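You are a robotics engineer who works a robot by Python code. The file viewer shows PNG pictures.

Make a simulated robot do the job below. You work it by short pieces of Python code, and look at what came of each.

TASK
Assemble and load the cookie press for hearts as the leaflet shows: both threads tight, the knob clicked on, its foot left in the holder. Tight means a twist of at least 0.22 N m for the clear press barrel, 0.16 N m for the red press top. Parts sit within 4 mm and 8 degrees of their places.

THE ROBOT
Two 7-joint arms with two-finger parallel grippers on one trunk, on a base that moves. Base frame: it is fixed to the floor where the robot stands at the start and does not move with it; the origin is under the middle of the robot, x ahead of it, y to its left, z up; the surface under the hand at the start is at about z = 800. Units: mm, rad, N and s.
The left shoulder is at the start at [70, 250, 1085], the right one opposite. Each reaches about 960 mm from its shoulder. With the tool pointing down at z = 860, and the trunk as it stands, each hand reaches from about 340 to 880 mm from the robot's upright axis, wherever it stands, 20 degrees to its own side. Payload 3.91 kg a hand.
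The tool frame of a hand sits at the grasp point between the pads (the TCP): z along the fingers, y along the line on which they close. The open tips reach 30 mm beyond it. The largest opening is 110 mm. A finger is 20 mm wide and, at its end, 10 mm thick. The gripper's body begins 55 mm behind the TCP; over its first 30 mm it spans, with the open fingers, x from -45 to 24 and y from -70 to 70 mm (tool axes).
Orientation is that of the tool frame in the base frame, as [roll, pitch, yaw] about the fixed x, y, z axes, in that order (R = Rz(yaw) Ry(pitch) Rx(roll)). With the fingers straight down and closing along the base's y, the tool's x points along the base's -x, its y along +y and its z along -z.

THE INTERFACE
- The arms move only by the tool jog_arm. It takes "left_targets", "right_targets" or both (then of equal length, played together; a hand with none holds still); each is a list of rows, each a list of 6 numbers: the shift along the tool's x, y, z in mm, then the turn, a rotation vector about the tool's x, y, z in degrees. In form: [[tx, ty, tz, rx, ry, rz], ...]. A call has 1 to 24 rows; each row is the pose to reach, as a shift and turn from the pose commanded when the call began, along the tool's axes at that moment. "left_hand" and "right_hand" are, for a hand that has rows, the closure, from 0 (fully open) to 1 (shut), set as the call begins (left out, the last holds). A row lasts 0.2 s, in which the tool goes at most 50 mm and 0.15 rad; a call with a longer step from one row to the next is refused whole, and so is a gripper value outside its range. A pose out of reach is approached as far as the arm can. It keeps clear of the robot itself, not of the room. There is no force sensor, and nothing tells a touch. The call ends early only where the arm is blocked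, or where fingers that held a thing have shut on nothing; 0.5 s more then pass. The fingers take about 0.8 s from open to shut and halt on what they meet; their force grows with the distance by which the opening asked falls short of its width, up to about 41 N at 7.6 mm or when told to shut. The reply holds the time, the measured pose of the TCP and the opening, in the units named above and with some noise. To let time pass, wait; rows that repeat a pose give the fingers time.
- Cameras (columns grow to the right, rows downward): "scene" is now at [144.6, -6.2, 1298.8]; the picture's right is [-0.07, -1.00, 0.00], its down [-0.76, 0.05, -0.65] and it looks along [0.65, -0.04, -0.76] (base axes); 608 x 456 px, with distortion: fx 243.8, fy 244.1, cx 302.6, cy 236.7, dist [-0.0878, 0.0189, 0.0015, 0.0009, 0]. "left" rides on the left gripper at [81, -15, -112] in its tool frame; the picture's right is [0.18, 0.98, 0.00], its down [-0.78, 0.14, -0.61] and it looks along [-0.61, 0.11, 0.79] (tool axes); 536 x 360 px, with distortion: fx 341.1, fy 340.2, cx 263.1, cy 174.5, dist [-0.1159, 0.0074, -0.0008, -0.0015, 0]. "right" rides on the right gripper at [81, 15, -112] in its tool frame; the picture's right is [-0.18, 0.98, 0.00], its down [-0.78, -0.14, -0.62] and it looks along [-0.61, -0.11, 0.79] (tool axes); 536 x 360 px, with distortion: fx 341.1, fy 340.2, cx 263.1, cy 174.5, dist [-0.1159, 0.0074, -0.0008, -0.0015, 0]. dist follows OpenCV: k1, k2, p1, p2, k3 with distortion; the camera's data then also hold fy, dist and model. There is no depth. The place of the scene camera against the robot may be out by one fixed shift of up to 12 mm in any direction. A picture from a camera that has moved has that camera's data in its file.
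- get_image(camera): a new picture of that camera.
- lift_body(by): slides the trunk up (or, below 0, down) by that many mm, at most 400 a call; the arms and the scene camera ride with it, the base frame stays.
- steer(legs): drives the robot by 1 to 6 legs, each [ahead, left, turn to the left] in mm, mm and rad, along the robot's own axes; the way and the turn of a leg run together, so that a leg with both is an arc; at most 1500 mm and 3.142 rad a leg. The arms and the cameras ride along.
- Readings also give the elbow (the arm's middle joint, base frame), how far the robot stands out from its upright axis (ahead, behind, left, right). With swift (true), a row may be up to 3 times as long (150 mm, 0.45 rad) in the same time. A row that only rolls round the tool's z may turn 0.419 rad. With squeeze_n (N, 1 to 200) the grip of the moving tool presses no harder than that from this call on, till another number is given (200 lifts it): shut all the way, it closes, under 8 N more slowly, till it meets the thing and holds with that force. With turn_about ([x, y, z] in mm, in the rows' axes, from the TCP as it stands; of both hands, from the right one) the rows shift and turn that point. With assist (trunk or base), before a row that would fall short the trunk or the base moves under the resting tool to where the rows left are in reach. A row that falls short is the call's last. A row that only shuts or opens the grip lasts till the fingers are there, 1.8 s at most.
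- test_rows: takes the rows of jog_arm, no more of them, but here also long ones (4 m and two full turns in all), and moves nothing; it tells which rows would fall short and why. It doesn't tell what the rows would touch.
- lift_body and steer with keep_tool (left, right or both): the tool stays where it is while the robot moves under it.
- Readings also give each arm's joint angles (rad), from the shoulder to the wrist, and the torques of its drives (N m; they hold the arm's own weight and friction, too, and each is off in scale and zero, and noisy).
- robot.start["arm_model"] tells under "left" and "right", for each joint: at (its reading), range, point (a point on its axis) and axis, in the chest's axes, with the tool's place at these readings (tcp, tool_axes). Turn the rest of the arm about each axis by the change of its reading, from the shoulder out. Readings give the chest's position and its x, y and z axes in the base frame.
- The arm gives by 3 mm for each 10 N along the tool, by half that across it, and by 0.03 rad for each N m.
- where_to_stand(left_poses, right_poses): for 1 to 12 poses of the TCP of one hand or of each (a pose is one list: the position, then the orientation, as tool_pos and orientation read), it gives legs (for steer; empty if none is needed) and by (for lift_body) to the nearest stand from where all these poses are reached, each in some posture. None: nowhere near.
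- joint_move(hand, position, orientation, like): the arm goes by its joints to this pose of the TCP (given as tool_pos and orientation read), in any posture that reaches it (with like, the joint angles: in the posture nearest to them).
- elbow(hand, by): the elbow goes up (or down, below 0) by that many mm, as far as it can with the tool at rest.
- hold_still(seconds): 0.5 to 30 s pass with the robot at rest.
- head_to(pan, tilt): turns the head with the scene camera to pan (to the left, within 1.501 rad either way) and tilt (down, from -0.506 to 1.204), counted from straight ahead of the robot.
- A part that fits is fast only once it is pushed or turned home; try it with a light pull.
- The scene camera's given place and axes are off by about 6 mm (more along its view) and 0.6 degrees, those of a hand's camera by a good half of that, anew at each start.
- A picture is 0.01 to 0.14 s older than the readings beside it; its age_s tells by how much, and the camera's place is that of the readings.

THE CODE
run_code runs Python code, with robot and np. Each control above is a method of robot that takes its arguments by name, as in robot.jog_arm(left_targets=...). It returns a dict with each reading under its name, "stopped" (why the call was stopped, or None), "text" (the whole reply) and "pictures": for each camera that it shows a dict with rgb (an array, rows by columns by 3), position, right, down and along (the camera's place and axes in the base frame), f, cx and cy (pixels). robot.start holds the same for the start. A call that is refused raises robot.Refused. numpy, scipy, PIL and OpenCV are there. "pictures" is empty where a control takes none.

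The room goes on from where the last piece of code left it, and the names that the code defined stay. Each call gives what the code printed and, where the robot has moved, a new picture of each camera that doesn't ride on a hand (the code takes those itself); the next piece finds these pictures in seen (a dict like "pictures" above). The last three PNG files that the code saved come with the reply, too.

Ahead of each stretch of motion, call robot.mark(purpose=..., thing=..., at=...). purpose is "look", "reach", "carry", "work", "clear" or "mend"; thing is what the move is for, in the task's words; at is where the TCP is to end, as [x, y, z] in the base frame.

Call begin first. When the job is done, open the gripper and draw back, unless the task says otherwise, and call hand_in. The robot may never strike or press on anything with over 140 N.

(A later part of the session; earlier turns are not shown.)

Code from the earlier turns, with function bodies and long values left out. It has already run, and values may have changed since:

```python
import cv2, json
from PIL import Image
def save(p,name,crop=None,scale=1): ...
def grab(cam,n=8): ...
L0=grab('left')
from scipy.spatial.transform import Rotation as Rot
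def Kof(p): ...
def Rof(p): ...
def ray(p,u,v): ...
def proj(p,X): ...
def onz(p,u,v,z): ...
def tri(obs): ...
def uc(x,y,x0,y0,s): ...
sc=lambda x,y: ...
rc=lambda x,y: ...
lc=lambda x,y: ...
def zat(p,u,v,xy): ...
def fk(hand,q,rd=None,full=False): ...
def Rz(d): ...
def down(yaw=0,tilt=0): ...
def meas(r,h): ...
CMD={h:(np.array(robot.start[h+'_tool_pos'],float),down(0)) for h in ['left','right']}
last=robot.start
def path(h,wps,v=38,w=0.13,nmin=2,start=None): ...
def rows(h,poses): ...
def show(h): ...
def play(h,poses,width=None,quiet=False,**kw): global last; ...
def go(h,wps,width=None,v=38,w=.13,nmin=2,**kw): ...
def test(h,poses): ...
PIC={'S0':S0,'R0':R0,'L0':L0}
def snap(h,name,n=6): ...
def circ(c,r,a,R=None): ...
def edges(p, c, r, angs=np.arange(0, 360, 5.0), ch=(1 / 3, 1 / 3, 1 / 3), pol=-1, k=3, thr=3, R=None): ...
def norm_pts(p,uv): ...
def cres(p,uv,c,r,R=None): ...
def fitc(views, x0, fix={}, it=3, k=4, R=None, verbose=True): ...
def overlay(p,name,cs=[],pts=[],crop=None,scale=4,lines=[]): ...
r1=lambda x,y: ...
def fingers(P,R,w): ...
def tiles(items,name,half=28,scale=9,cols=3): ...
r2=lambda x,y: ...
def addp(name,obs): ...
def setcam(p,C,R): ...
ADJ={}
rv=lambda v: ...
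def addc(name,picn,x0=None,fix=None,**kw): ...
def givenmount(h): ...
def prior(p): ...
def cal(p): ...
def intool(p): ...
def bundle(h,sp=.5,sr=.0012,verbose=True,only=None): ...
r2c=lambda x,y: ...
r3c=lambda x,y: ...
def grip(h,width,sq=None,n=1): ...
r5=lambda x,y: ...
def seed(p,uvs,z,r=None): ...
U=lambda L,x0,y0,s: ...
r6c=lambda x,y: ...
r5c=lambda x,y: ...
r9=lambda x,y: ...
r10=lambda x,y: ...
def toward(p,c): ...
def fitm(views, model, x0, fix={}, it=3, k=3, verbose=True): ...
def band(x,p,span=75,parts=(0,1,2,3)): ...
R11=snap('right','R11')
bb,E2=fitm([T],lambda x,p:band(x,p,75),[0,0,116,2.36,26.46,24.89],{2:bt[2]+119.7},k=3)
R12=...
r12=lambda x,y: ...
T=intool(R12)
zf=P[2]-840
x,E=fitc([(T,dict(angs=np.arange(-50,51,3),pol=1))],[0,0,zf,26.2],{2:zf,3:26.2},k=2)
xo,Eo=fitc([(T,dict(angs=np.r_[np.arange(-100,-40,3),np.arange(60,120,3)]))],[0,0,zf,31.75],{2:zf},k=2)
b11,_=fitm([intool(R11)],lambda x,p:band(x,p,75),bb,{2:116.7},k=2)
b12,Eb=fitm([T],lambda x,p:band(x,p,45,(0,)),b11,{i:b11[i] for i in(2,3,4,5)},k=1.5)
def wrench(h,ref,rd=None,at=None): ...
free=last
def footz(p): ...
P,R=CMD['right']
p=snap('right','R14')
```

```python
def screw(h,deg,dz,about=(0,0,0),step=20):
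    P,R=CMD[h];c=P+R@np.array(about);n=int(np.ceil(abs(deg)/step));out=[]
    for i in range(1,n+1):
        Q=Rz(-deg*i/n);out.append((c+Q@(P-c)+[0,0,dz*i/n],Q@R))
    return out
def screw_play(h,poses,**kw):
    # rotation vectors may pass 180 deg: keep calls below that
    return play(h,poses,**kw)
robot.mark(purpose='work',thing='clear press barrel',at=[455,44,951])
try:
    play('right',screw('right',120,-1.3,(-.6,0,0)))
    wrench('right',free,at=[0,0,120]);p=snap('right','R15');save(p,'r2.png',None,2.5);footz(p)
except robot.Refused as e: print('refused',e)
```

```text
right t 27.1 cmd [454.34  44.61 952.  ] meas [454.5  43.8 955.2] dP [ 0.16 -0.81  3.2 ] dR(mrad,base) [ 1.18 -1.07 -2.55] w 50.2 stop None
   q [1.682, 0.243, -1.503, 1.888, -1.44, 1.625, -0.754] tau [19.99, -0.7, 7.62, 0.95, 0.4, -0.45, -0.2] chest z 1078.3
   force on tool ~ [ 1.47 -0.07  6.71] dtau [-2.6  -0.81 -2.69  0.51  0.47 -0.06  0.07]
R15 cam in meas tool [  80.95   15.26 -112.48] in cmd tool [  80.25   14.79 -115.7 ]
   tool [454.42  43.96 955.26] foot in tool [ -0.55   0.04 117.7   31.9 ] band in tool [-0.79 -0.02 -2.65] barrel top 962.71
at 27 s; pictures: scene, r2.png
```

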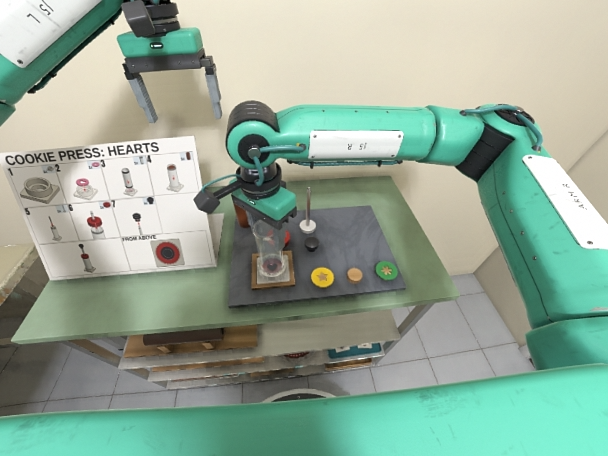

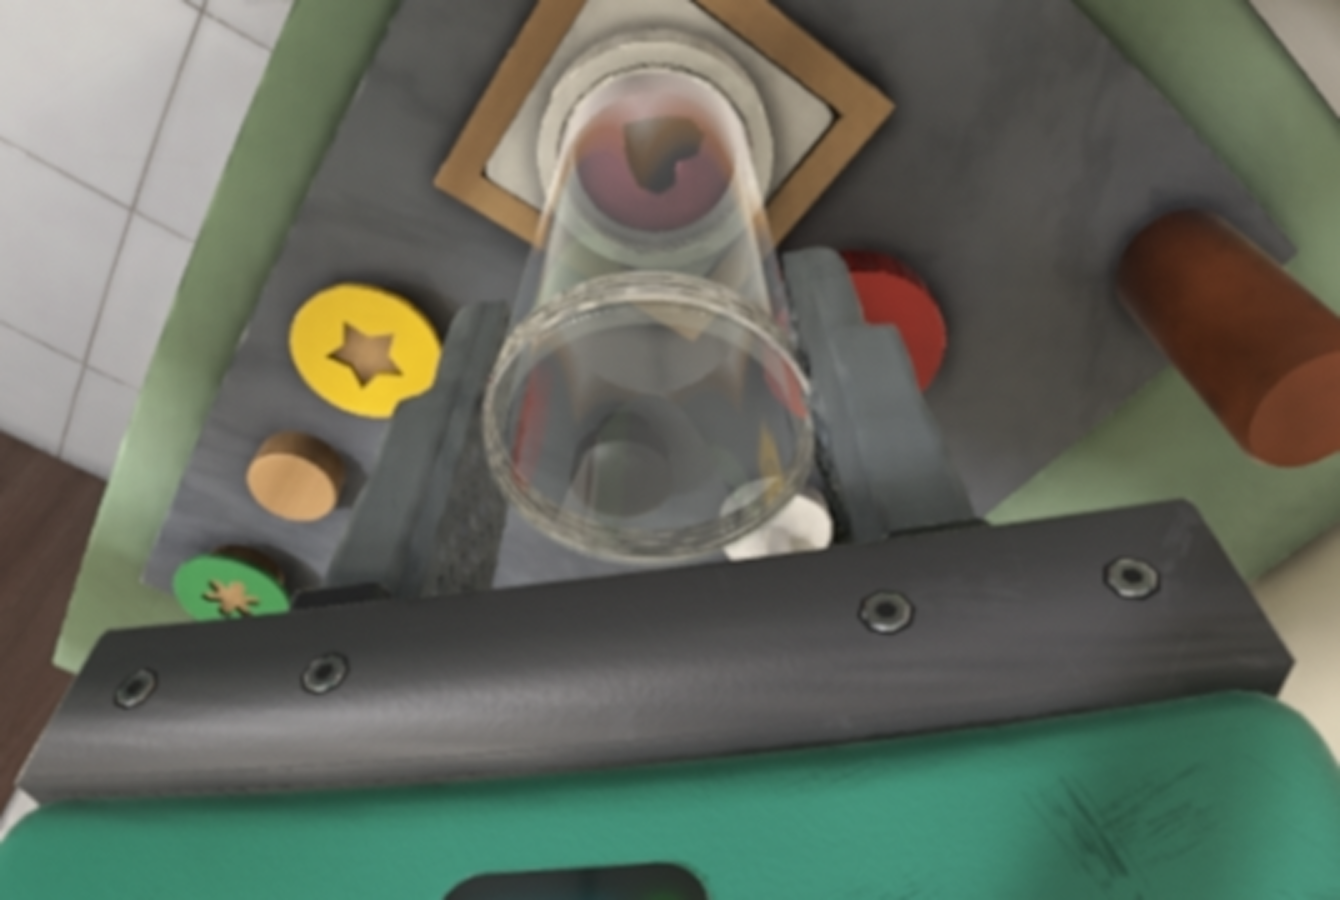

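```python
play('right',screw('right',110,-.8,(-.6,0,0),22))
wrench('right',free,at=[0,0,120]);p=snap('right','R16');footz(p);save(p,'r.png',None,2)
if last['right_joint torques'][6]<-.05 and not last['stopped']:
    play('right',screw('right',98,-.7,(-.6,0,0),20))
    wrench('right',free,at=[0,0,120]);p=snap('right','R17');footz(p);save(p,'r2.png',None,2)
```

```text
right t 28.4 cmd [455.32  44.49 951.2 ] meas [454.9  44.7 955.2] dP [-0.42  0.21  4.  ] dR(mrad,base) [ 1.77 -2.45  4.31] w 50.2 stop None
   q [1.763, 0.243, -1.585, 1.887, -1.389, 1.543, 1.148] tau [20.77, 0.56, 7.6, -0.03, -0.16, -0.43, -0.17] chest z 1078.2
   force on tool ~ [-0.48 -0.09  6.37] dtau [-1.82  0.45 -2.71 -0.47 -0.09 -0.04  0.1 ]
R16 cam in meas tool [  82.3    15.16 -111.76] in cmd tool [  81.76   14.47 -116.  ]
   tool [455.61  45.05 954.94] foot in tool [ -0.43   0.06 116.36  31.9 ] band in tool [-0.79  0.05 -2.64] barrel top 962.38
right t 29.8 cmd [454.99  43.65 950.5 ] meas [454.4  44.6 953.7] dP [-0.59  0.95  3.2 ] dR(mrad,base) [-3.02 -0.47  1.73] w 50.2 stop None
   q [1.866, 0.236, -1.695, 1.887, -1.318, 1.436, 2.836] tau [20.42, -0.24, 7.05, -0.93, -0.04, -0.37, -0.2] chest z 1078.2
   force on tool ~ [-0.3   0.12  6.98] dtau [-2.17 -0.35 -3.26 -1.37  0.03  0.02  0.07]
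R17 cam in meas tool [  82.04   14.84 -114.05] in cmd tool [  80.63   14.86 -117.5 ]
   tool [454.77  44.08 954.62] foot in tool [ -0.09   0.06 116.16  31.9 ] band in tool [-0.79  0.07 -2.61] barrel top 962.02
at 30 s; pictures: scene, r.png, r2.png
```

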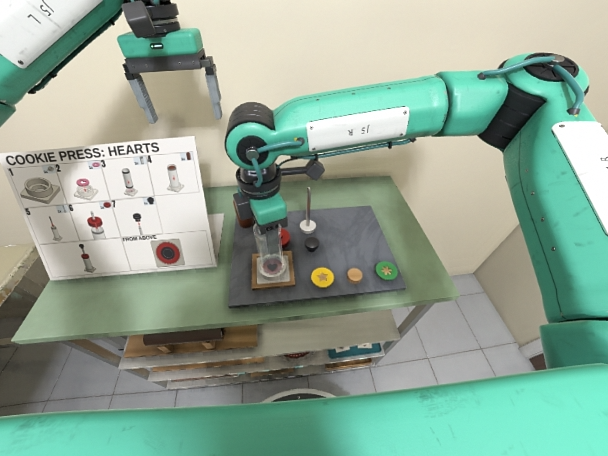

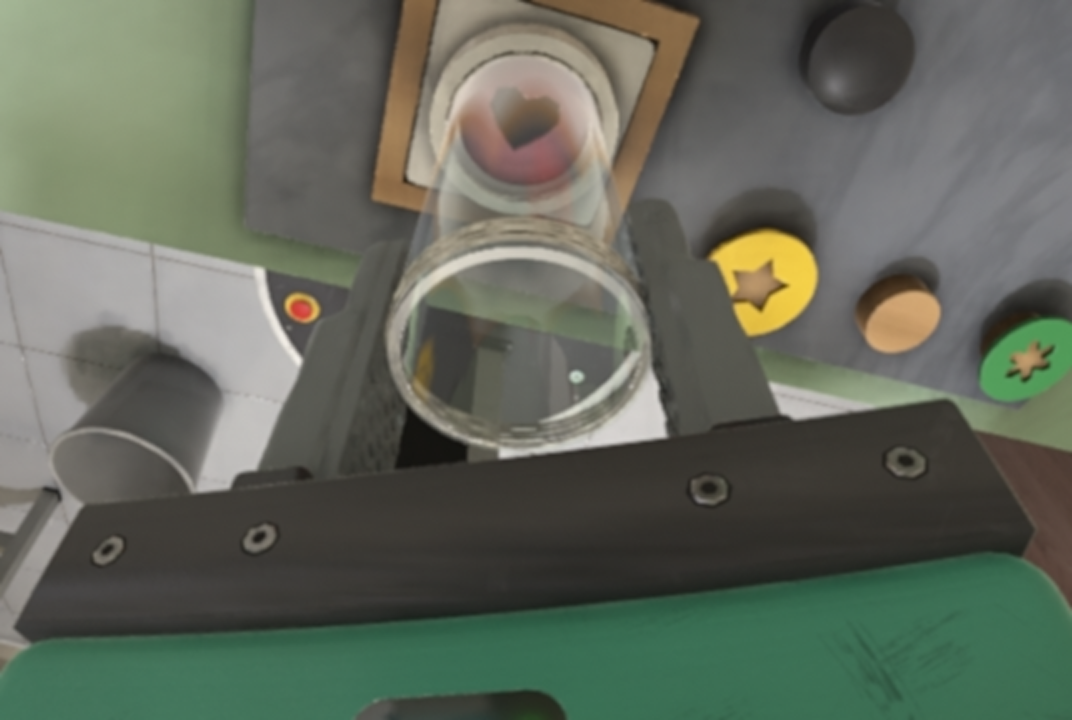

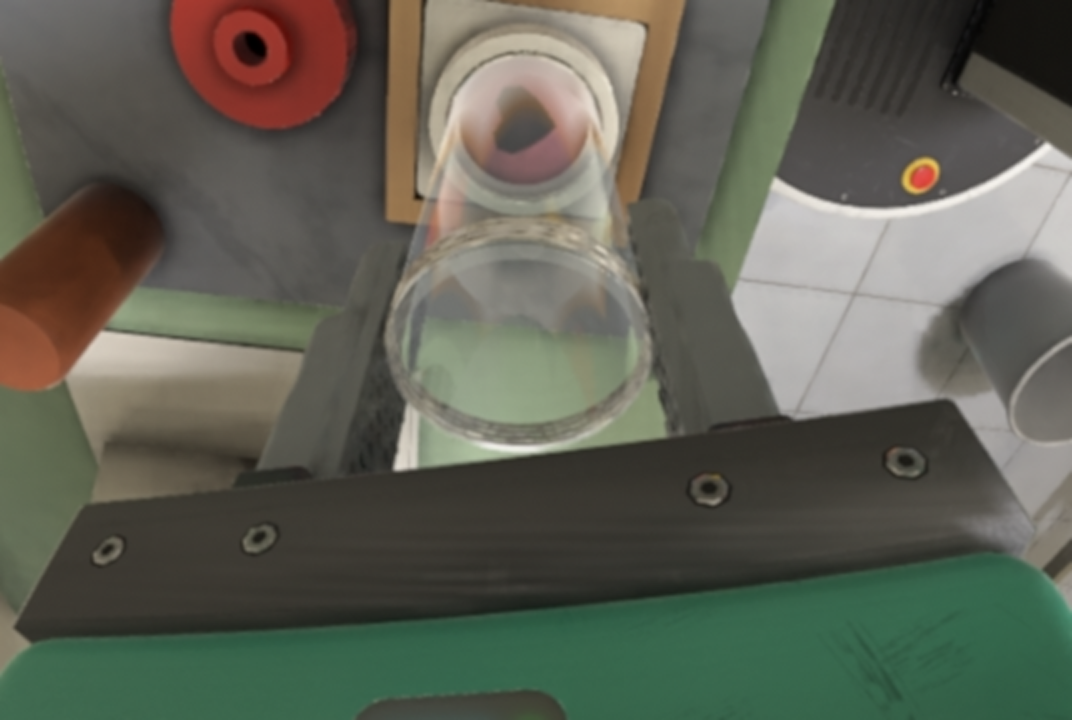

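```python
def rows(h,poses):
    P0,R0_=CMD[h];out=[];prev=np.zeros(3)
    for P,R in poses:
        v=Rot.from_matrix(R0_.T@R).as_rotvec(degrees=True);n=np.linalg.norm(v)
        if n>1e-6:
            alt=v*(n-360)/n
            if np.linalg.norm(alt-prev)<np.linalg.norm(v-prev): v=alt
        prev=v;out.append([float(x) for x in np.r_[R0_.T@(P-P0),v]])
    return out
play('right',[CMD['right']]+screw('right',-328,0,(-.6,0,0),23),width=66)
free=last
p=snap('right','R18');footz(p);save(p,'r.png',None,2)
grip('right',0,15)
play('right',screw('right',132,-1.6,(-.6,0,0),22))
wrench('right',free,at=[0,0,120]);p=snap('right','R19');footz(p)
```

```text
right t 33.7 cmd [454.66  43.63 950.5 ] meas [454.1  45.3 951.1] dP [-0.56  1.67  0.6 ] dR(mrad,base) [-0.74 -3.52  5.24] w 66.0 stop None
   q [1.618, 0.236, -1.449, 1.894, -1.492, 1.684, -2.845] tau [22.35, 0.2, 9.49, 0.54, -0.08, -0.5, -0.22] chest z 1078.6
R18 cam in meas tool [  81.75   15.14 -111.86] in cmd tool [  80.31   16.01 -112.4 ]
   tool [453.91  44.75 950.83] foot in tool [ -0.49  -0.85 113.2   31.9 ] band in tool [-0.79 -0.21 -5.53] barrel top 961.16
right t 35.3 cmd [454.66  43.63 950.5 ] meas [454.   44.6 951.8] dP [-0.66  0.97  1.3 ] dR(mrad,base) [-3.58  2.39 -2.77] w 50.8 stop None
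   q [1.618, 0.236, -1.449, 1.888, -1.487, 1.686, -2.841] tau [21.31, -0.97, 9.03, 0.42, 0.14, -0.22, -0.26] chest z 1078.6
right t 37.0 cmd [454.43  44.7  948.9 ] meas [454.7  44.8 951. ] dP [0.27 0.1  2.1 ] dR(mrad,base) [ 2.78  1.27 -7.12] w 50.7 stop None
   q [1.688, 0.241, -1.517, 1.888, -1.442, 1.609, -0.539] tau [22.02, -0.61, 9.0, -0.34, 0.19, -0.24, -0.25] chest z 1077.3
   force on tool ~ [0.67 0.84 0.36] dtau [-0.33 -0.81 -0.49 -0.88  0.27  0.26 -0.03]
R19 cam in meas tool [  81.05   14.79 -113.55] in cmd tool [  80.53   15.57 -115.9 ]
   tool [454.51  44.91 951.6 ] foot in tool [ -1.4   -0.3  113.02  31.9 ] band in tool [-0.79  0.31 -2.5 ] barrel top 958.9
at 37 s; pictures: scene, r.png
```

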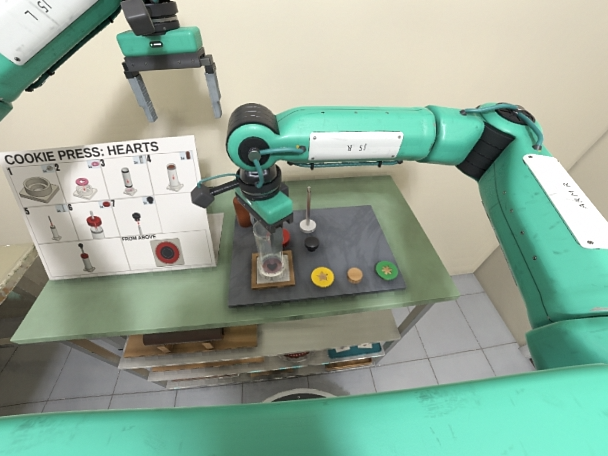

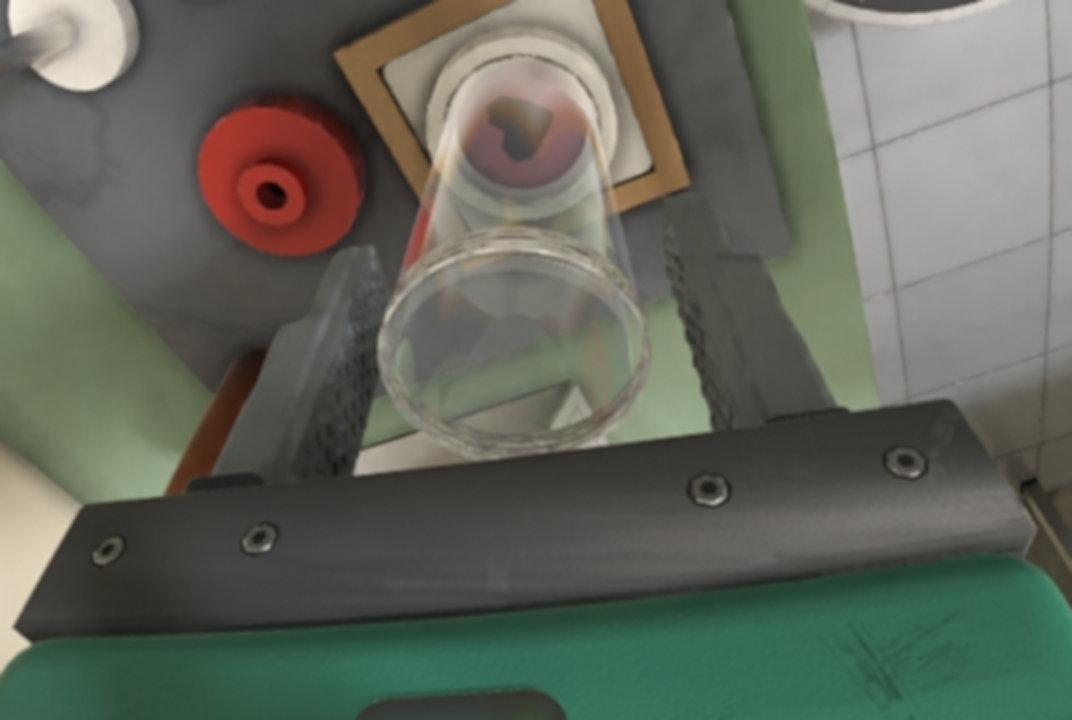

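```python
def footz(p,z0=-5.5):
    T=intool(p);P,R=prior(p);zf=P[2]-838.5
    xo,Eo=fitc([(T,dict(angs=np.r_[np.arange(-100,-40,3),np.arange(60,120,3)]))],[0,0,zf,31.9],{3:31.9},k=2,verbose=False)
    bt,_=fitm([T],lambda x,p:band(x,p,60),[-.79,0,z0,3.72,25.94,25.08],{3:3.72,4:25.94,5:25.08},k=3,verbose=False)
    print('   tool',P,'foot in tool',xo,'band in tool',bt[:3],'barrel top',round(P[2]-bt[2]+4.8,2))
for i in range(3):
    play('right',screw('right',66,-.6,(-.6,0,0),22))
    wrench('right',free,at=[0,0,120]);p=snap('right','R2%d'%i);footz(p)
    if last['right_joint torques'][6]>-.05 or last['stopped']: break
save(p,'r.png',None,2)
```

```text
right t 38.0 cmd [455.09  44.73 948.3 ] meas [456.1  45.9 950.1] dP [1.01 1.17 1.8 ] dR(mrad,base) [ 2.51 -5.62 -8.21] w 50.7 stop None
   q [1.728, 0.243, -1.557, 1.888, -1.417, 1.569, 0.609] tau [22.04, -0.22, 8.48, -0.01, 0.17, -0.36, -0.19] chest z 1077.3
   force on tool ~ [0.63 0.5  1.51] dtau [-0.31 -0.42 -1.01 -0.55  0.25  0.14  0.03]
R20 cam in meas tool [  80.     15.51 -112.75] in cmd tool [  80.82   16.05 -115.  ]
   tool [456.02  45.49 950.36] foot in tool [ -1.3   -0.27 112.83  31.9 ] band in tool [-1.45  0.02 -5.13] barrel top 960.29
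right t 38.9 cmd [455.38  44.15 947.7 ] meas [456.4  45.4 949.8] dP [1.02 1.25 2.1 ] dR(mrad,base) [-2.9  -2.71 -4.28] w 50.7 stop None
   q [1.78, 0.241, -1.616, 1.888, -1.384, 1.515, 1.745] tau [21.53, -0.42, 8.29, -0.72, 0.17, -0.36, -0.18] chest z 1079.4
   force on tool ~ [0.52 0.48 2.01] dtau [-0.82 -0.62 -1.2  -1.26  0.25  0.14  0.04]
R21 cam in meas tool [  80.3    16.69 -113.32] in cmd tool [  80.77   15.39 -115.7 ]
   tool [456.1   44.68 950.33] foot in tool [ -1.05  -0.37 111.86  31.9 ] band in tool [-1.45  0.37 -5.18] barrel top 960.31
right t 40.0 cmd [454.97  43.64 947.1 ] meas [454.1  43.  949. ] dP [-0.87 -0.64  1.9 ] dR(mrad,base) [-2.67 -1.48 -4.36] w 50.7 stop None
   q [1.852, 0.236, -1.691, 1.892, -1.332, 1.438, 2.885] tau [21.15, -0.17, 8.23, 0.31, 0.41, -0.5, -0.21] chest z 1079.9
   force on tool ~ [1.39 0.11 2.58] dtau [-1.2  -0.37 -1.26 -0.23  0.49  0.    0.01]
R22 cam in meas tool [  80.5    15.2  -113.07] in cmd tool [  80.44   16.64 -115.2 ]
   tool [453.99  43.04 949.36] foot in tool [ -1.1   -0.28 111.83  31.9 ] band in tool [-1.16  0.04 -5.96] barrel top 960.11
at 40 s; pictures: scene, r.png
```

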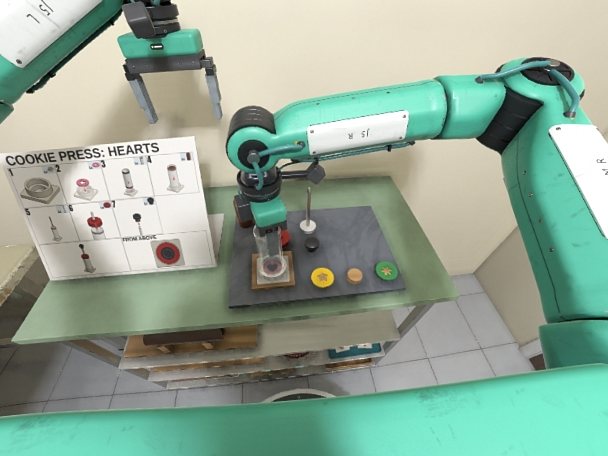

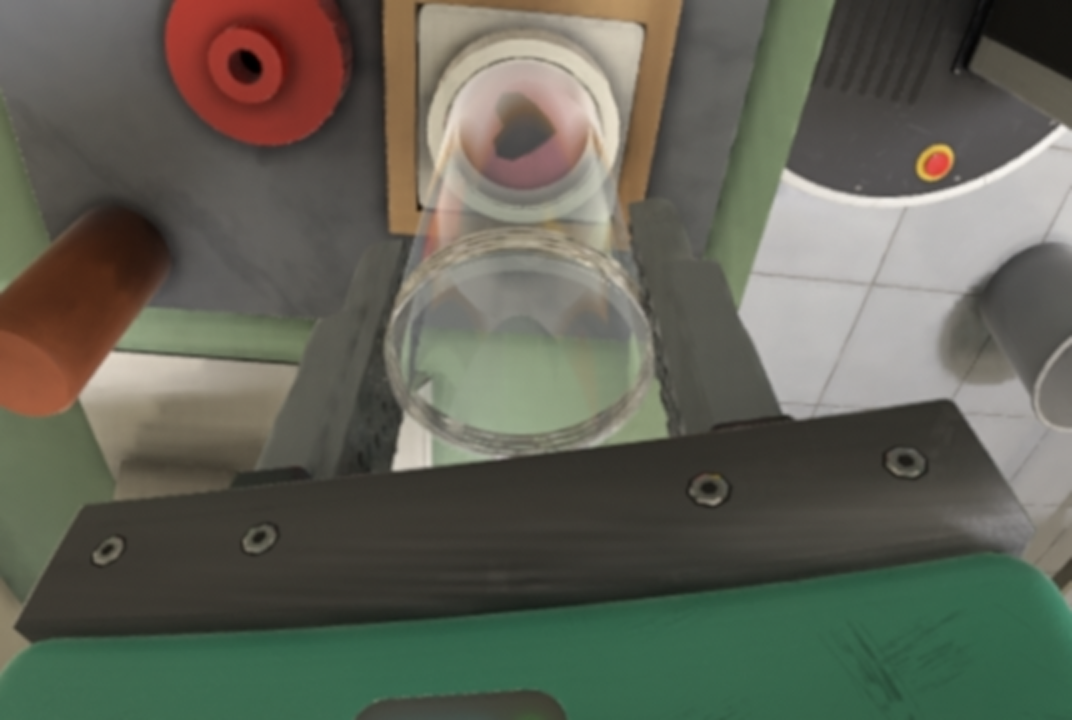

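```python
play('right',[CMD['right']]+screw('right',-330,0,(-.6,0,0),23),width=66)
free=last
p=snap('right','R23');footz(p,-6)
grip('right',0,15)
for i,a in enumerate([88,88,88,66]):
    play('right',screw('right',a,-a*.0075,(-.6,0,0),22))
    wrench('right',free,at=[0,0,120]);p=snap('right','R2%d'%(4+i));footz(p,-6)
    if last['right_joint torques'][6]>-.08 or last['stopped']: break
save(p,'r.png',None,2)
```

```text
right t 43.9 cmd [454.66  43.63 947.1 ] meas [452.6  45.1 946.9] dP [-2.06  1.47 -0.2 ] dR(mrad,base) [2.7  3.1  1.24] w 65.8 stop None
   q [1.609, 0.236, -1.447, 1.892, -1.494, 1.684, -2.841] tau [23.0, -0.21, 10.0, 0.21, 0.05, -0.27, -0.21] chest z 1078.9
R23 cam in meas tool [  81.42   13.41 -113.92] in cmd tool [  80.65   15.22 -113.6 ]
   tool [453.34  44.49 947.65] foot in tool [ -0.73  -1.54 110.01  31.9 ] band in tool [-2.87 -1.44 -3.76] barrel top 956.21
right t 45.6 cmd [454.66  43.63 947.1 ] meas [452.8  44.6 946.8] dP [-1.86  0.97 -0.3 ] dR(mrad,base) [-5.43 -1.5   2.24] w 50.7 stop None
   q [1.611, 0.236, -1.449, 1.892, -1.496, 1.686, -2.841] tau [22.42, -0.15, 10.1, 0.54, 0.16, -0.25, -0.27] chest z 1078.9
right t 46.9 cmd [454.19  44.32 946.44] meas [453.9  45.6 947.2] dP [-0.29  1.28  0.76] dR(mrad,base) [ 3.89  1.34 -5.06] w 50.4 stop None
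   q [1.635, 0.241, -1.485, 1.895, -1.484, 1.641, -1.3] tau [21.42, -0.63, 8.97, 0.37, 0.19, -0.13, -0.25] chest z 1083.2
   force on tool ~ [0.42 0.43 2.81] dtau [-1.58 -0.42 -1.03  0.16  0.14  0.14 -0.04]
R24 cam in meas tool [  81.06   12.36 -112.39] in cmd tool [  81.29   13.57 -113.36]
   tool [453.52  44.3  947.27] foot in tool [ -0.99  -0.41 108.67  31.9 ] band in tool [-2.97 -0.28 -3.97] barrel top 956.04
right t 48.2 cmd [454.87  44.81 945.78] meas [454.5  45.2 947.1] dP [-0.37  0.39  1.32] dR(mrad,base) [ 3.46 -4.11  1.82] w 50.4 stop None
   q [1.71, 0.244, -1.545, 1.895, -1.431, 1.58, 0.222] tau [22.58, -0.48, 9.64, 0.38, 0.46, -0.47, -0.26] chest z 1074.7
   force on tool ~ [ 1.3  -0.51  0.88] dtau [-0.42 -0.27 -0.36  0.17  0.41 -0.2  -0.05]
R25 cam in meas tool [  79.32   15.11 -113.23] in cmd tool [  79.23   14.14 -114.92]
   tool [454.4   44.58 947.52] foot in tool [ -1.26  -0.13 108.47  31.9 ] band in tool [-2.48 -0.48 -4.88] barrel top 957.2
right t 49.4 cmd [455.38  44.15 945.12] meas [454.4  44.3 946. ] dP [-0.98  0.15  0.88] dR(mrad,base) [ 0.17 -4.04 -2.28] w 50.4 stop None
   q [1.766, 0.241, -1.618, 1.892, -1.398, 1.511, 1.747] tau [21.53, -0.81, 8.67, 0.19, 0.52, -0.23, -0.31] chest z 1080.4
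   force on tool ~ [1.37 0.23 3.01] dtau [-1.47 -0.6  -1.33 -0.02  0.47  0.04 -0.1 ]
R26 cam in meas tool [  82.2    13.78 -113.18] in cmd tool [  80.72   13.99 -114.38]
   tool [455.19  44.86 946.46] foot in tool [ -1.07  -0.22 107.65  31.9 ] band in tool [-1.51  0.63 -6.03] barrel top 957.28
right t 50.3 cmd [454.97  43.64 944.62] meas [453.9  43.9 945.8] dP [-1.07  0.26  1.17] dR(mrad,base) [-2.06 -3.39 -2.36] w 50.4 stop None
   q [1.833, 0.237, -1.682, 1.894, -1.351, 1.447, 2.887] tau [21.16, -0.97, 8.46, -0.06, 0.53, -0.39, -0.18] chest z 1079.6
   force on tool ~ [ 1.36 -0.29  3.87] dtau [-1.84 -0.76 -1.54 -0.27  0.48 -0.12  0.03]
R27 cam in meas tool [  81.1    14.81 -112.6 ] in cmd tool [  80.15   16.23 -113.98]
   tool [454.16  43.76 945.94] foot in tool [ -0.85  -0.02 107.72  31.9 ] band in tool [-3.79 -0.53 -2.22] barrel top 952.96
at 50 s; pictures: scene, r.png
```

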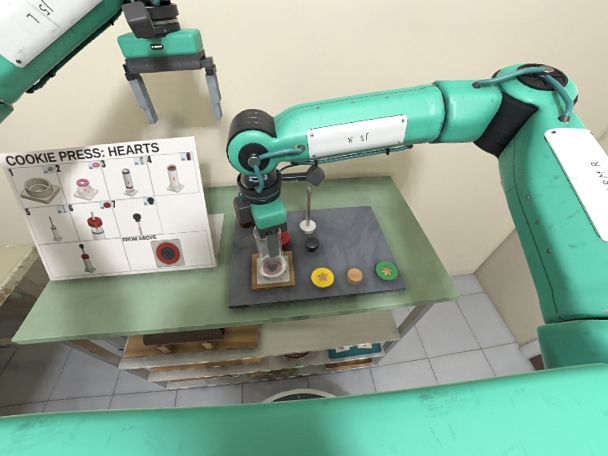

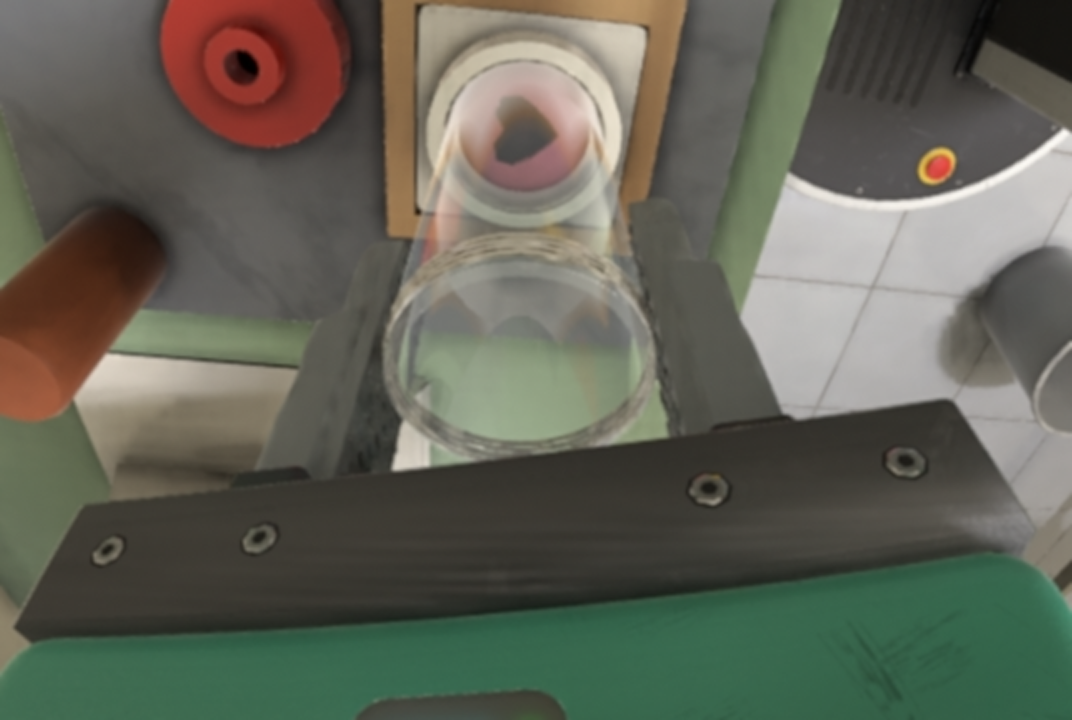

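```python
def strip(names,name,crop,scale):
    ims=[cv2.resize(np.ascontiguousarray(PIC[n]['rgb'][crop[1]:crop[3],crop[0]:crop[2]]),None,fx=scale,fy=scale,interpolation=cv2.INTER_CUBIC) for n in names]
    Image.fromarray(np.hstack(ims)).save(name)
strip(['R14','R18'],'a.png',(180,10,340,240),4.5);strip(['R17','R22'],'b.png',(180,10,340,240),4.5);strip(['R23','R27'],'c.png',(180,10,340,240),4.5)
for n in ['R13','R14','R15','R16','R17','R18','R19','R20','R21','R22','R23','R24','R25','R26','R27']:
    print(n,prior(PIC[n])[0],PIC[n]['cmd'][0][2],PIC[n]['rd']['right_joint torques'])
```

```text
R13 [455.58  43.39 958.16] 956.5 [22.59, 0.11, 10.31, 0.44, -0.07, -0.39, -0.27]
R14 [454.53  43.67 956.01] 953.3 [20.51, -0.61, 7.85, 0.43, -0.06, -0.15, -0.29]
R15 [454.43  43.96 955.26] 952.0 [19.99, -0.7, 7.62, 0.95, 0.4, -0.45, -0.2]
R16 [455.61  45.04 954.94] 951.2 [20.77, 0.56, 7.6, -0.03, -0.16, -0.43, -0.17]
R17 [454.77  44.09 954.62] 950.5 [20.42, -0.24, 7.05, -0.93, -0.04, -0.37, -0.2]
R18 [453.91  44.75 950.83] 950.5 [22.35, 0.2, 9.49, 0.54, -0.08, -0.5, -0.22]
R19 [454.51  44.91 951.6 ] 948.9 [22.02, -0.61, 9.0, -0.34, 0.19, -0.24, -0.25]
R20 [456.02  45.48 950.36] 948.3 [22.04, -0.22, 8.48, -0.01, 0.17, -0.36, -0.19]
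R21 [456.1   44.68 950.33] 947.6999999999999 [21.53, -0.42, 8.29, -0.72, 0.17, -0.36, -0.18]
R22 [453.99  43.05 949.36] 947.0999999999999 [21.15, -0.17, 8.23, 0.31, 0.41, -0.5, -0.21]
R23 [453.34  44.5  947.65] 947.0999999999999 [23.0, -0.21, 10.0, 0.21, 0.05, -0.27, -0.21]
R24 [453.52  44.3  947.27] 946.4399999999999 [21.42, -0.63, 8.97, 0.37, 0.19, -0.13, -0.25]
R25 [454.4   44.58 947.52] 945.78 [22.58, -0.48, 9.64, 0.38, 0.46, -0.47, -0.26]
R26 [455.19  44.86 946.46] 945.12 [21.53, -0.81, 8.67, 0.19, 0.52, -0.23, -0.31]
R27 [454.16  43.76 945.94] 944.625 [21.16, -0.97, 8.46, -0.06, 0.53, -0.39, -0.18]
at 50 s; pictures: a.png, b.png, c.png
```

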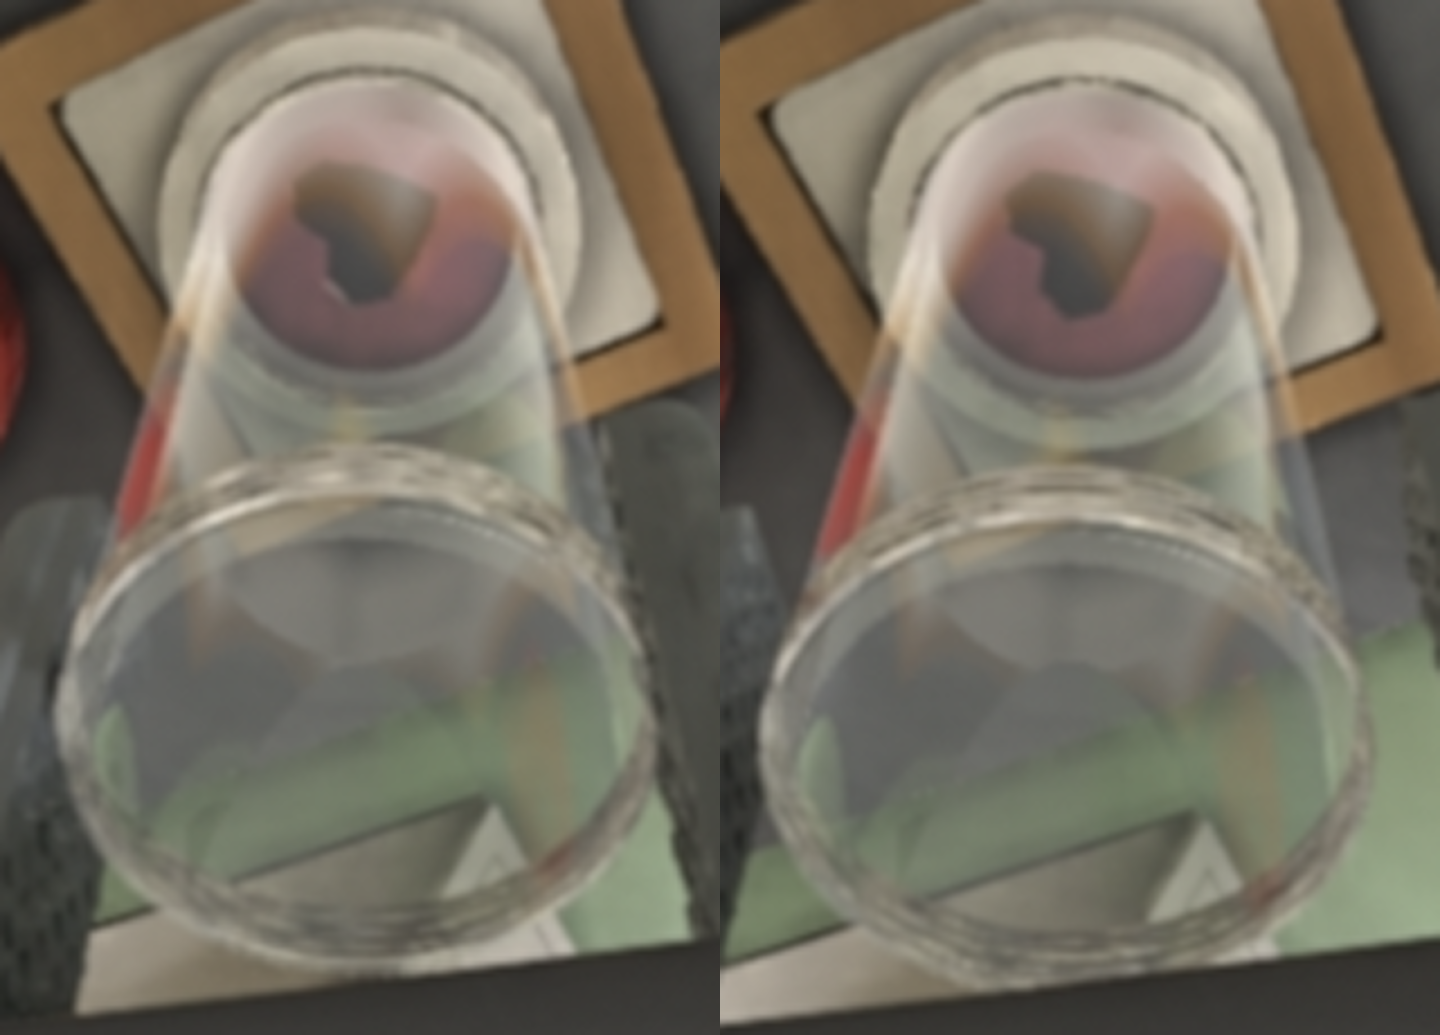

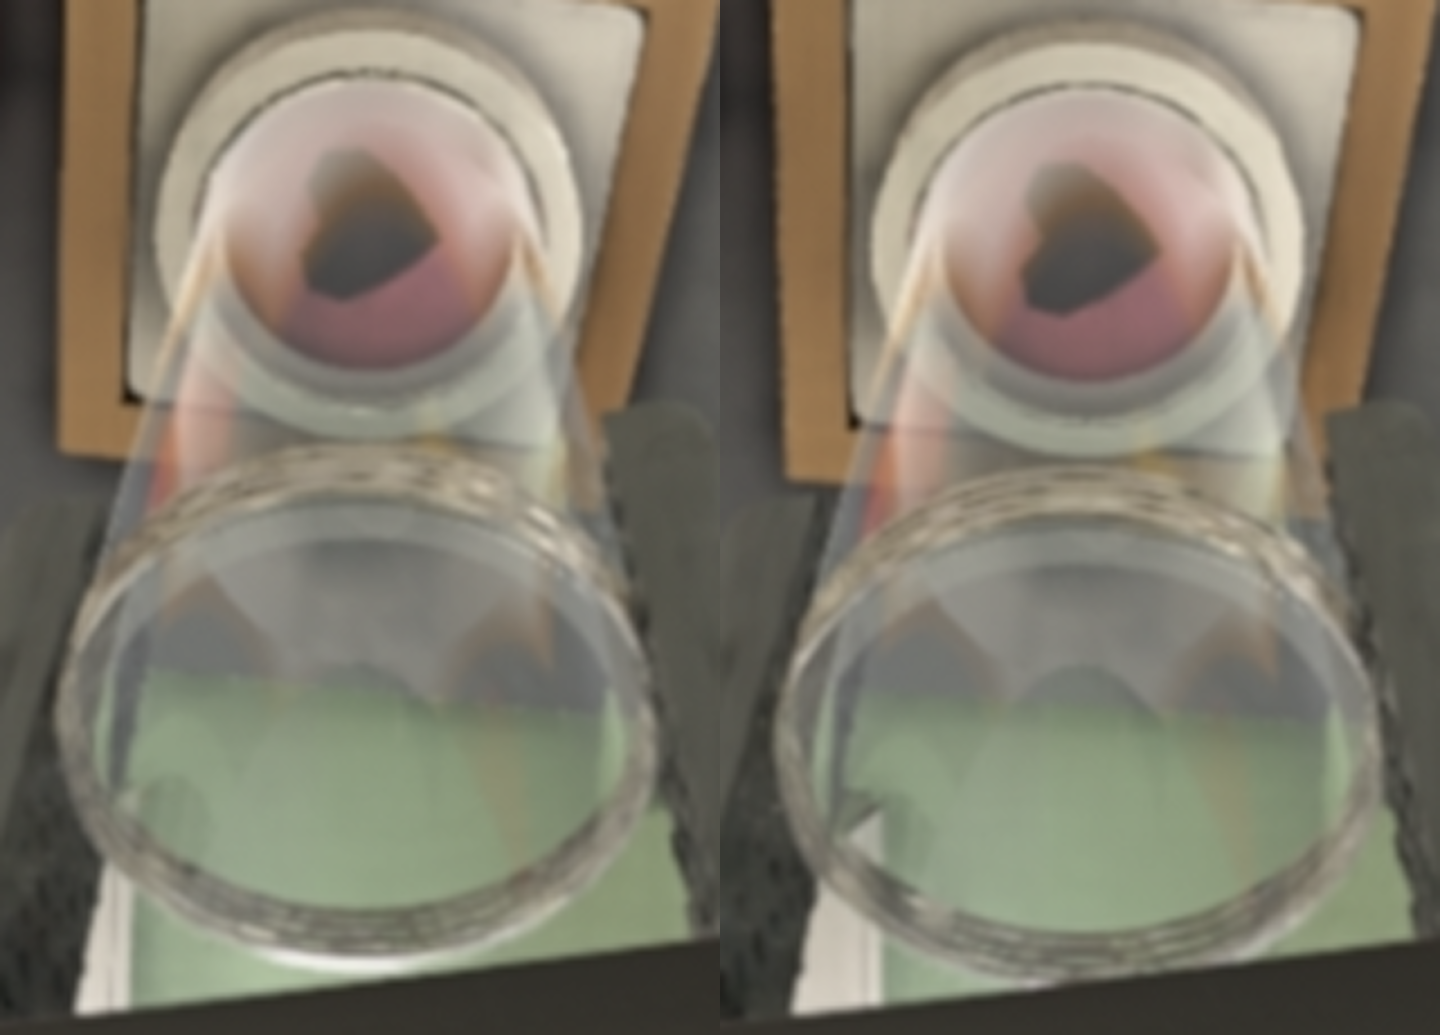

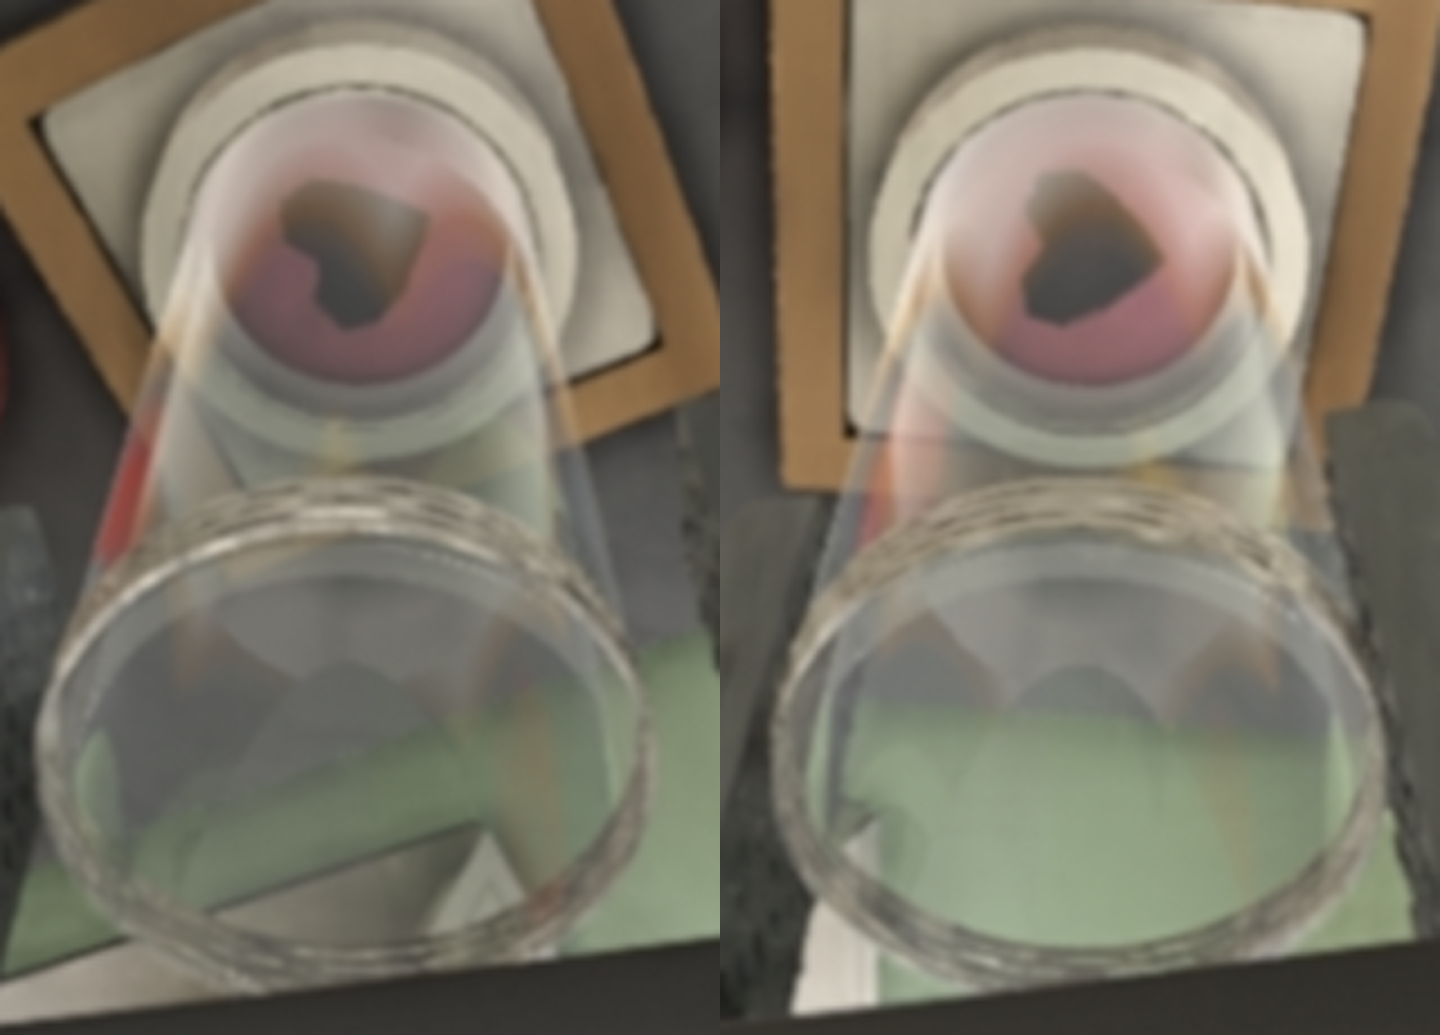

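```python
play('right',[CMD['right']]+screw('right',-330,0,(-.6,0,0),23),width=66)
free=last
grip('right',0,15)
for i,a in enumerate([66,44,44,44,44,44,44]):
    play('right',screw('right',a,-a*.0058,(-.6,0,0),22))
    wrench('right',free,at=[0,0,120]);p=snap('right','R3%d'%i);footz(p,-8)
    if abs(last['right_joint torques'][6]+.24)>.14 or last['stopped']: break
save(p,'r.png',None,2)
```

```text
right t 54.2 cmd [454.66  43.63 944.62] meas [454.3  44.8 946.2] dP [-0.36  1.17  1.58] dR(mrad,base) [0.54 2.54 1.24] w 65.7 stop None
   q [1.595, 0.234, -1.447, 1.89, -1.508, 1.686, -2.843] tau [23.25, -0.94, 9.63, 0.05, 0.01, -0.36, -0.22] chest z 1082.6
right t 55.8 cmd [454.66  43.63 944.62] meas [454.6  44.6 946.3] dP [-0.06  0.97  1.67] dR(mrad,base) [-1.83  1.   -0.76] w 49.7 stop None
   q [1.597, 0.234, -1.449, 1.89, -1.508, 1.688, -2.841] tau [22.9, -0.87, 10.02, 0.53, 0.13, -0.25, -0.29] chest z 1082.5
right t 56.8 cmd [454.2   44.09 944.24] meas [454.   44.7 946.1] dP [-0.2   0.61  1.86] dR(mrad,base) [ 0.99 -1.83 -1.85] w 49.7 stop None
   q [1.649, 0.239, -1.492, 1.895, -1.475, 1.637, -1.688] tau [21.55, -1.27, 8.29, 1.25, 0.68, -0.11, -0.24] chest z 1078.3
   force on tool ~ [2.11 1.   2.82] dtau [-1.7  -0.33 -1.34  1.2   0.67  0.25 -0.02]
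R30 cam in meas tool [  81.91   13.79 -111.96] in cmd tool [  82.18   14.52 -113.66]
   tool [453.63  43.91 945.99] foot in tool [ -0.88  -0.24 107.82  31.9 ] band in tool [-0.66  0.09 -7.69] barrel top 958.48
right t 57.9 cmd [454.28  44.53 943.99] meas [452.9  44.9 945.1] dP [-1.38  0.37  1.11] dR(mrad,base) [ 4.44 -1.55 14.91] w 50.1 stop None
   q [1.665, 0.241, -1.51, 1.894, -1.464, 1.618, -0.939] tau [21.81, -0.29, 8.81, -0.17, 0.22, -0.13, 0.3] chest z 1078.3
   force on tool ~ [0.52 0.8  1.96] dtau [-1.44  0.65 -0.82 -0.22  0.21  0.23  0.52]
R31 cam in meas tool [  81.07   14.81 -113.45] in cmd tool [  82.53   12.66 -114.71]
   tool [452.67  44.86 945.69] foot in tool [ -2.17  -0.05 107.93  31.9 ] band in tool [-1.83  0.18 -8.52] barrel top 959.01
at 58 s; pictures: scene, r.png
```

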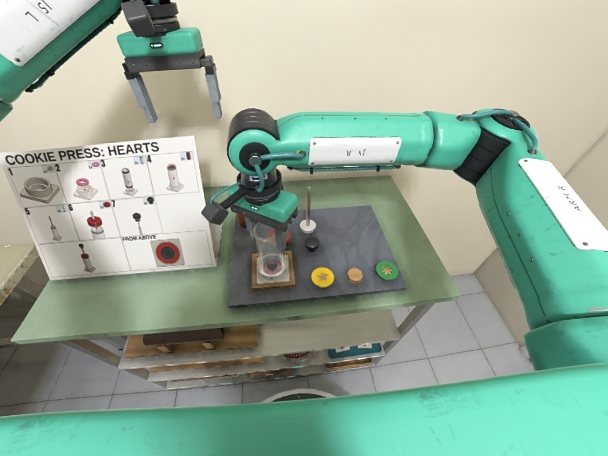

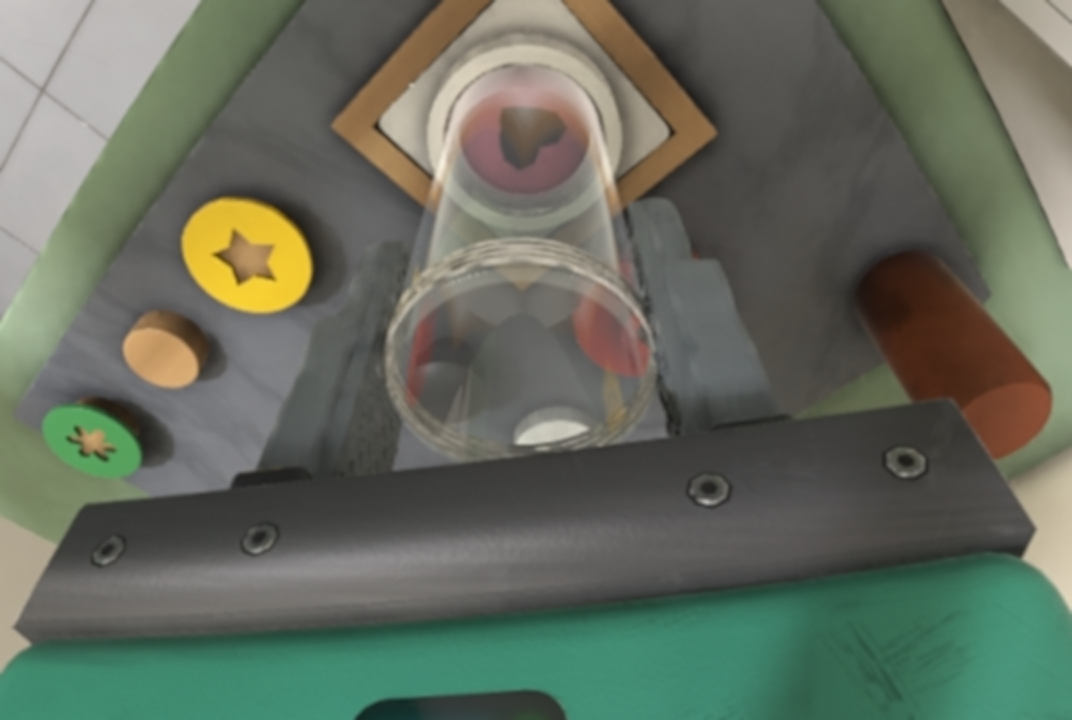

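```python
A15,A27,A31,A17=[cal(PIC[n]) for n in ['R15','R27','R31','R17']]
def cyl(x,p,span=70,ch=(1,-1,0)):
    a=toward(p,x);near=a+np.arange(-span,span+1,5.)
    return [([x[0],x[1],x[2]],x[3],dict(angs=near+180,ch=ch,pol=-1)),([x[0],x[1],x[2]],x[3],dict(angs=near,pol=-1,thr=1.5))]
DG,E=fitm([A15,A27,A31,A17],cyl,[613,118,895,20.5],k=5)
overlay(A31,'a.png',[DG,[DG[0],DG[1],813,DG[3]]],E[2],crop=(410,110,536,240),scale=7)
overlay(A27,'b.png',[DG,[DG[0],DG[1],813,DG[3]]],E[1],crop=(0,90,126,220),scale=7)
x,E=fitc([(L0,dict(ch=(1,-1,0),angs=np.arange(-110,70,5)))],DG,{2:DG[2]})
bkl=tiles([(L0,(140,105)),(L0,(376,142))],'t.png',half=28,scale=8,cols=2)
```

```text
fit [613.53 117.59 897.04  22.15] n [[10, 0], [11, 5], [19, 6], [10, 4]] rms 0.80 med 0.56
fit [614.4  117.93 897.04  20.31] n [36] rms 0.13 med 0.07
at 58 s; pictures: a.png, b.png, t.png
```

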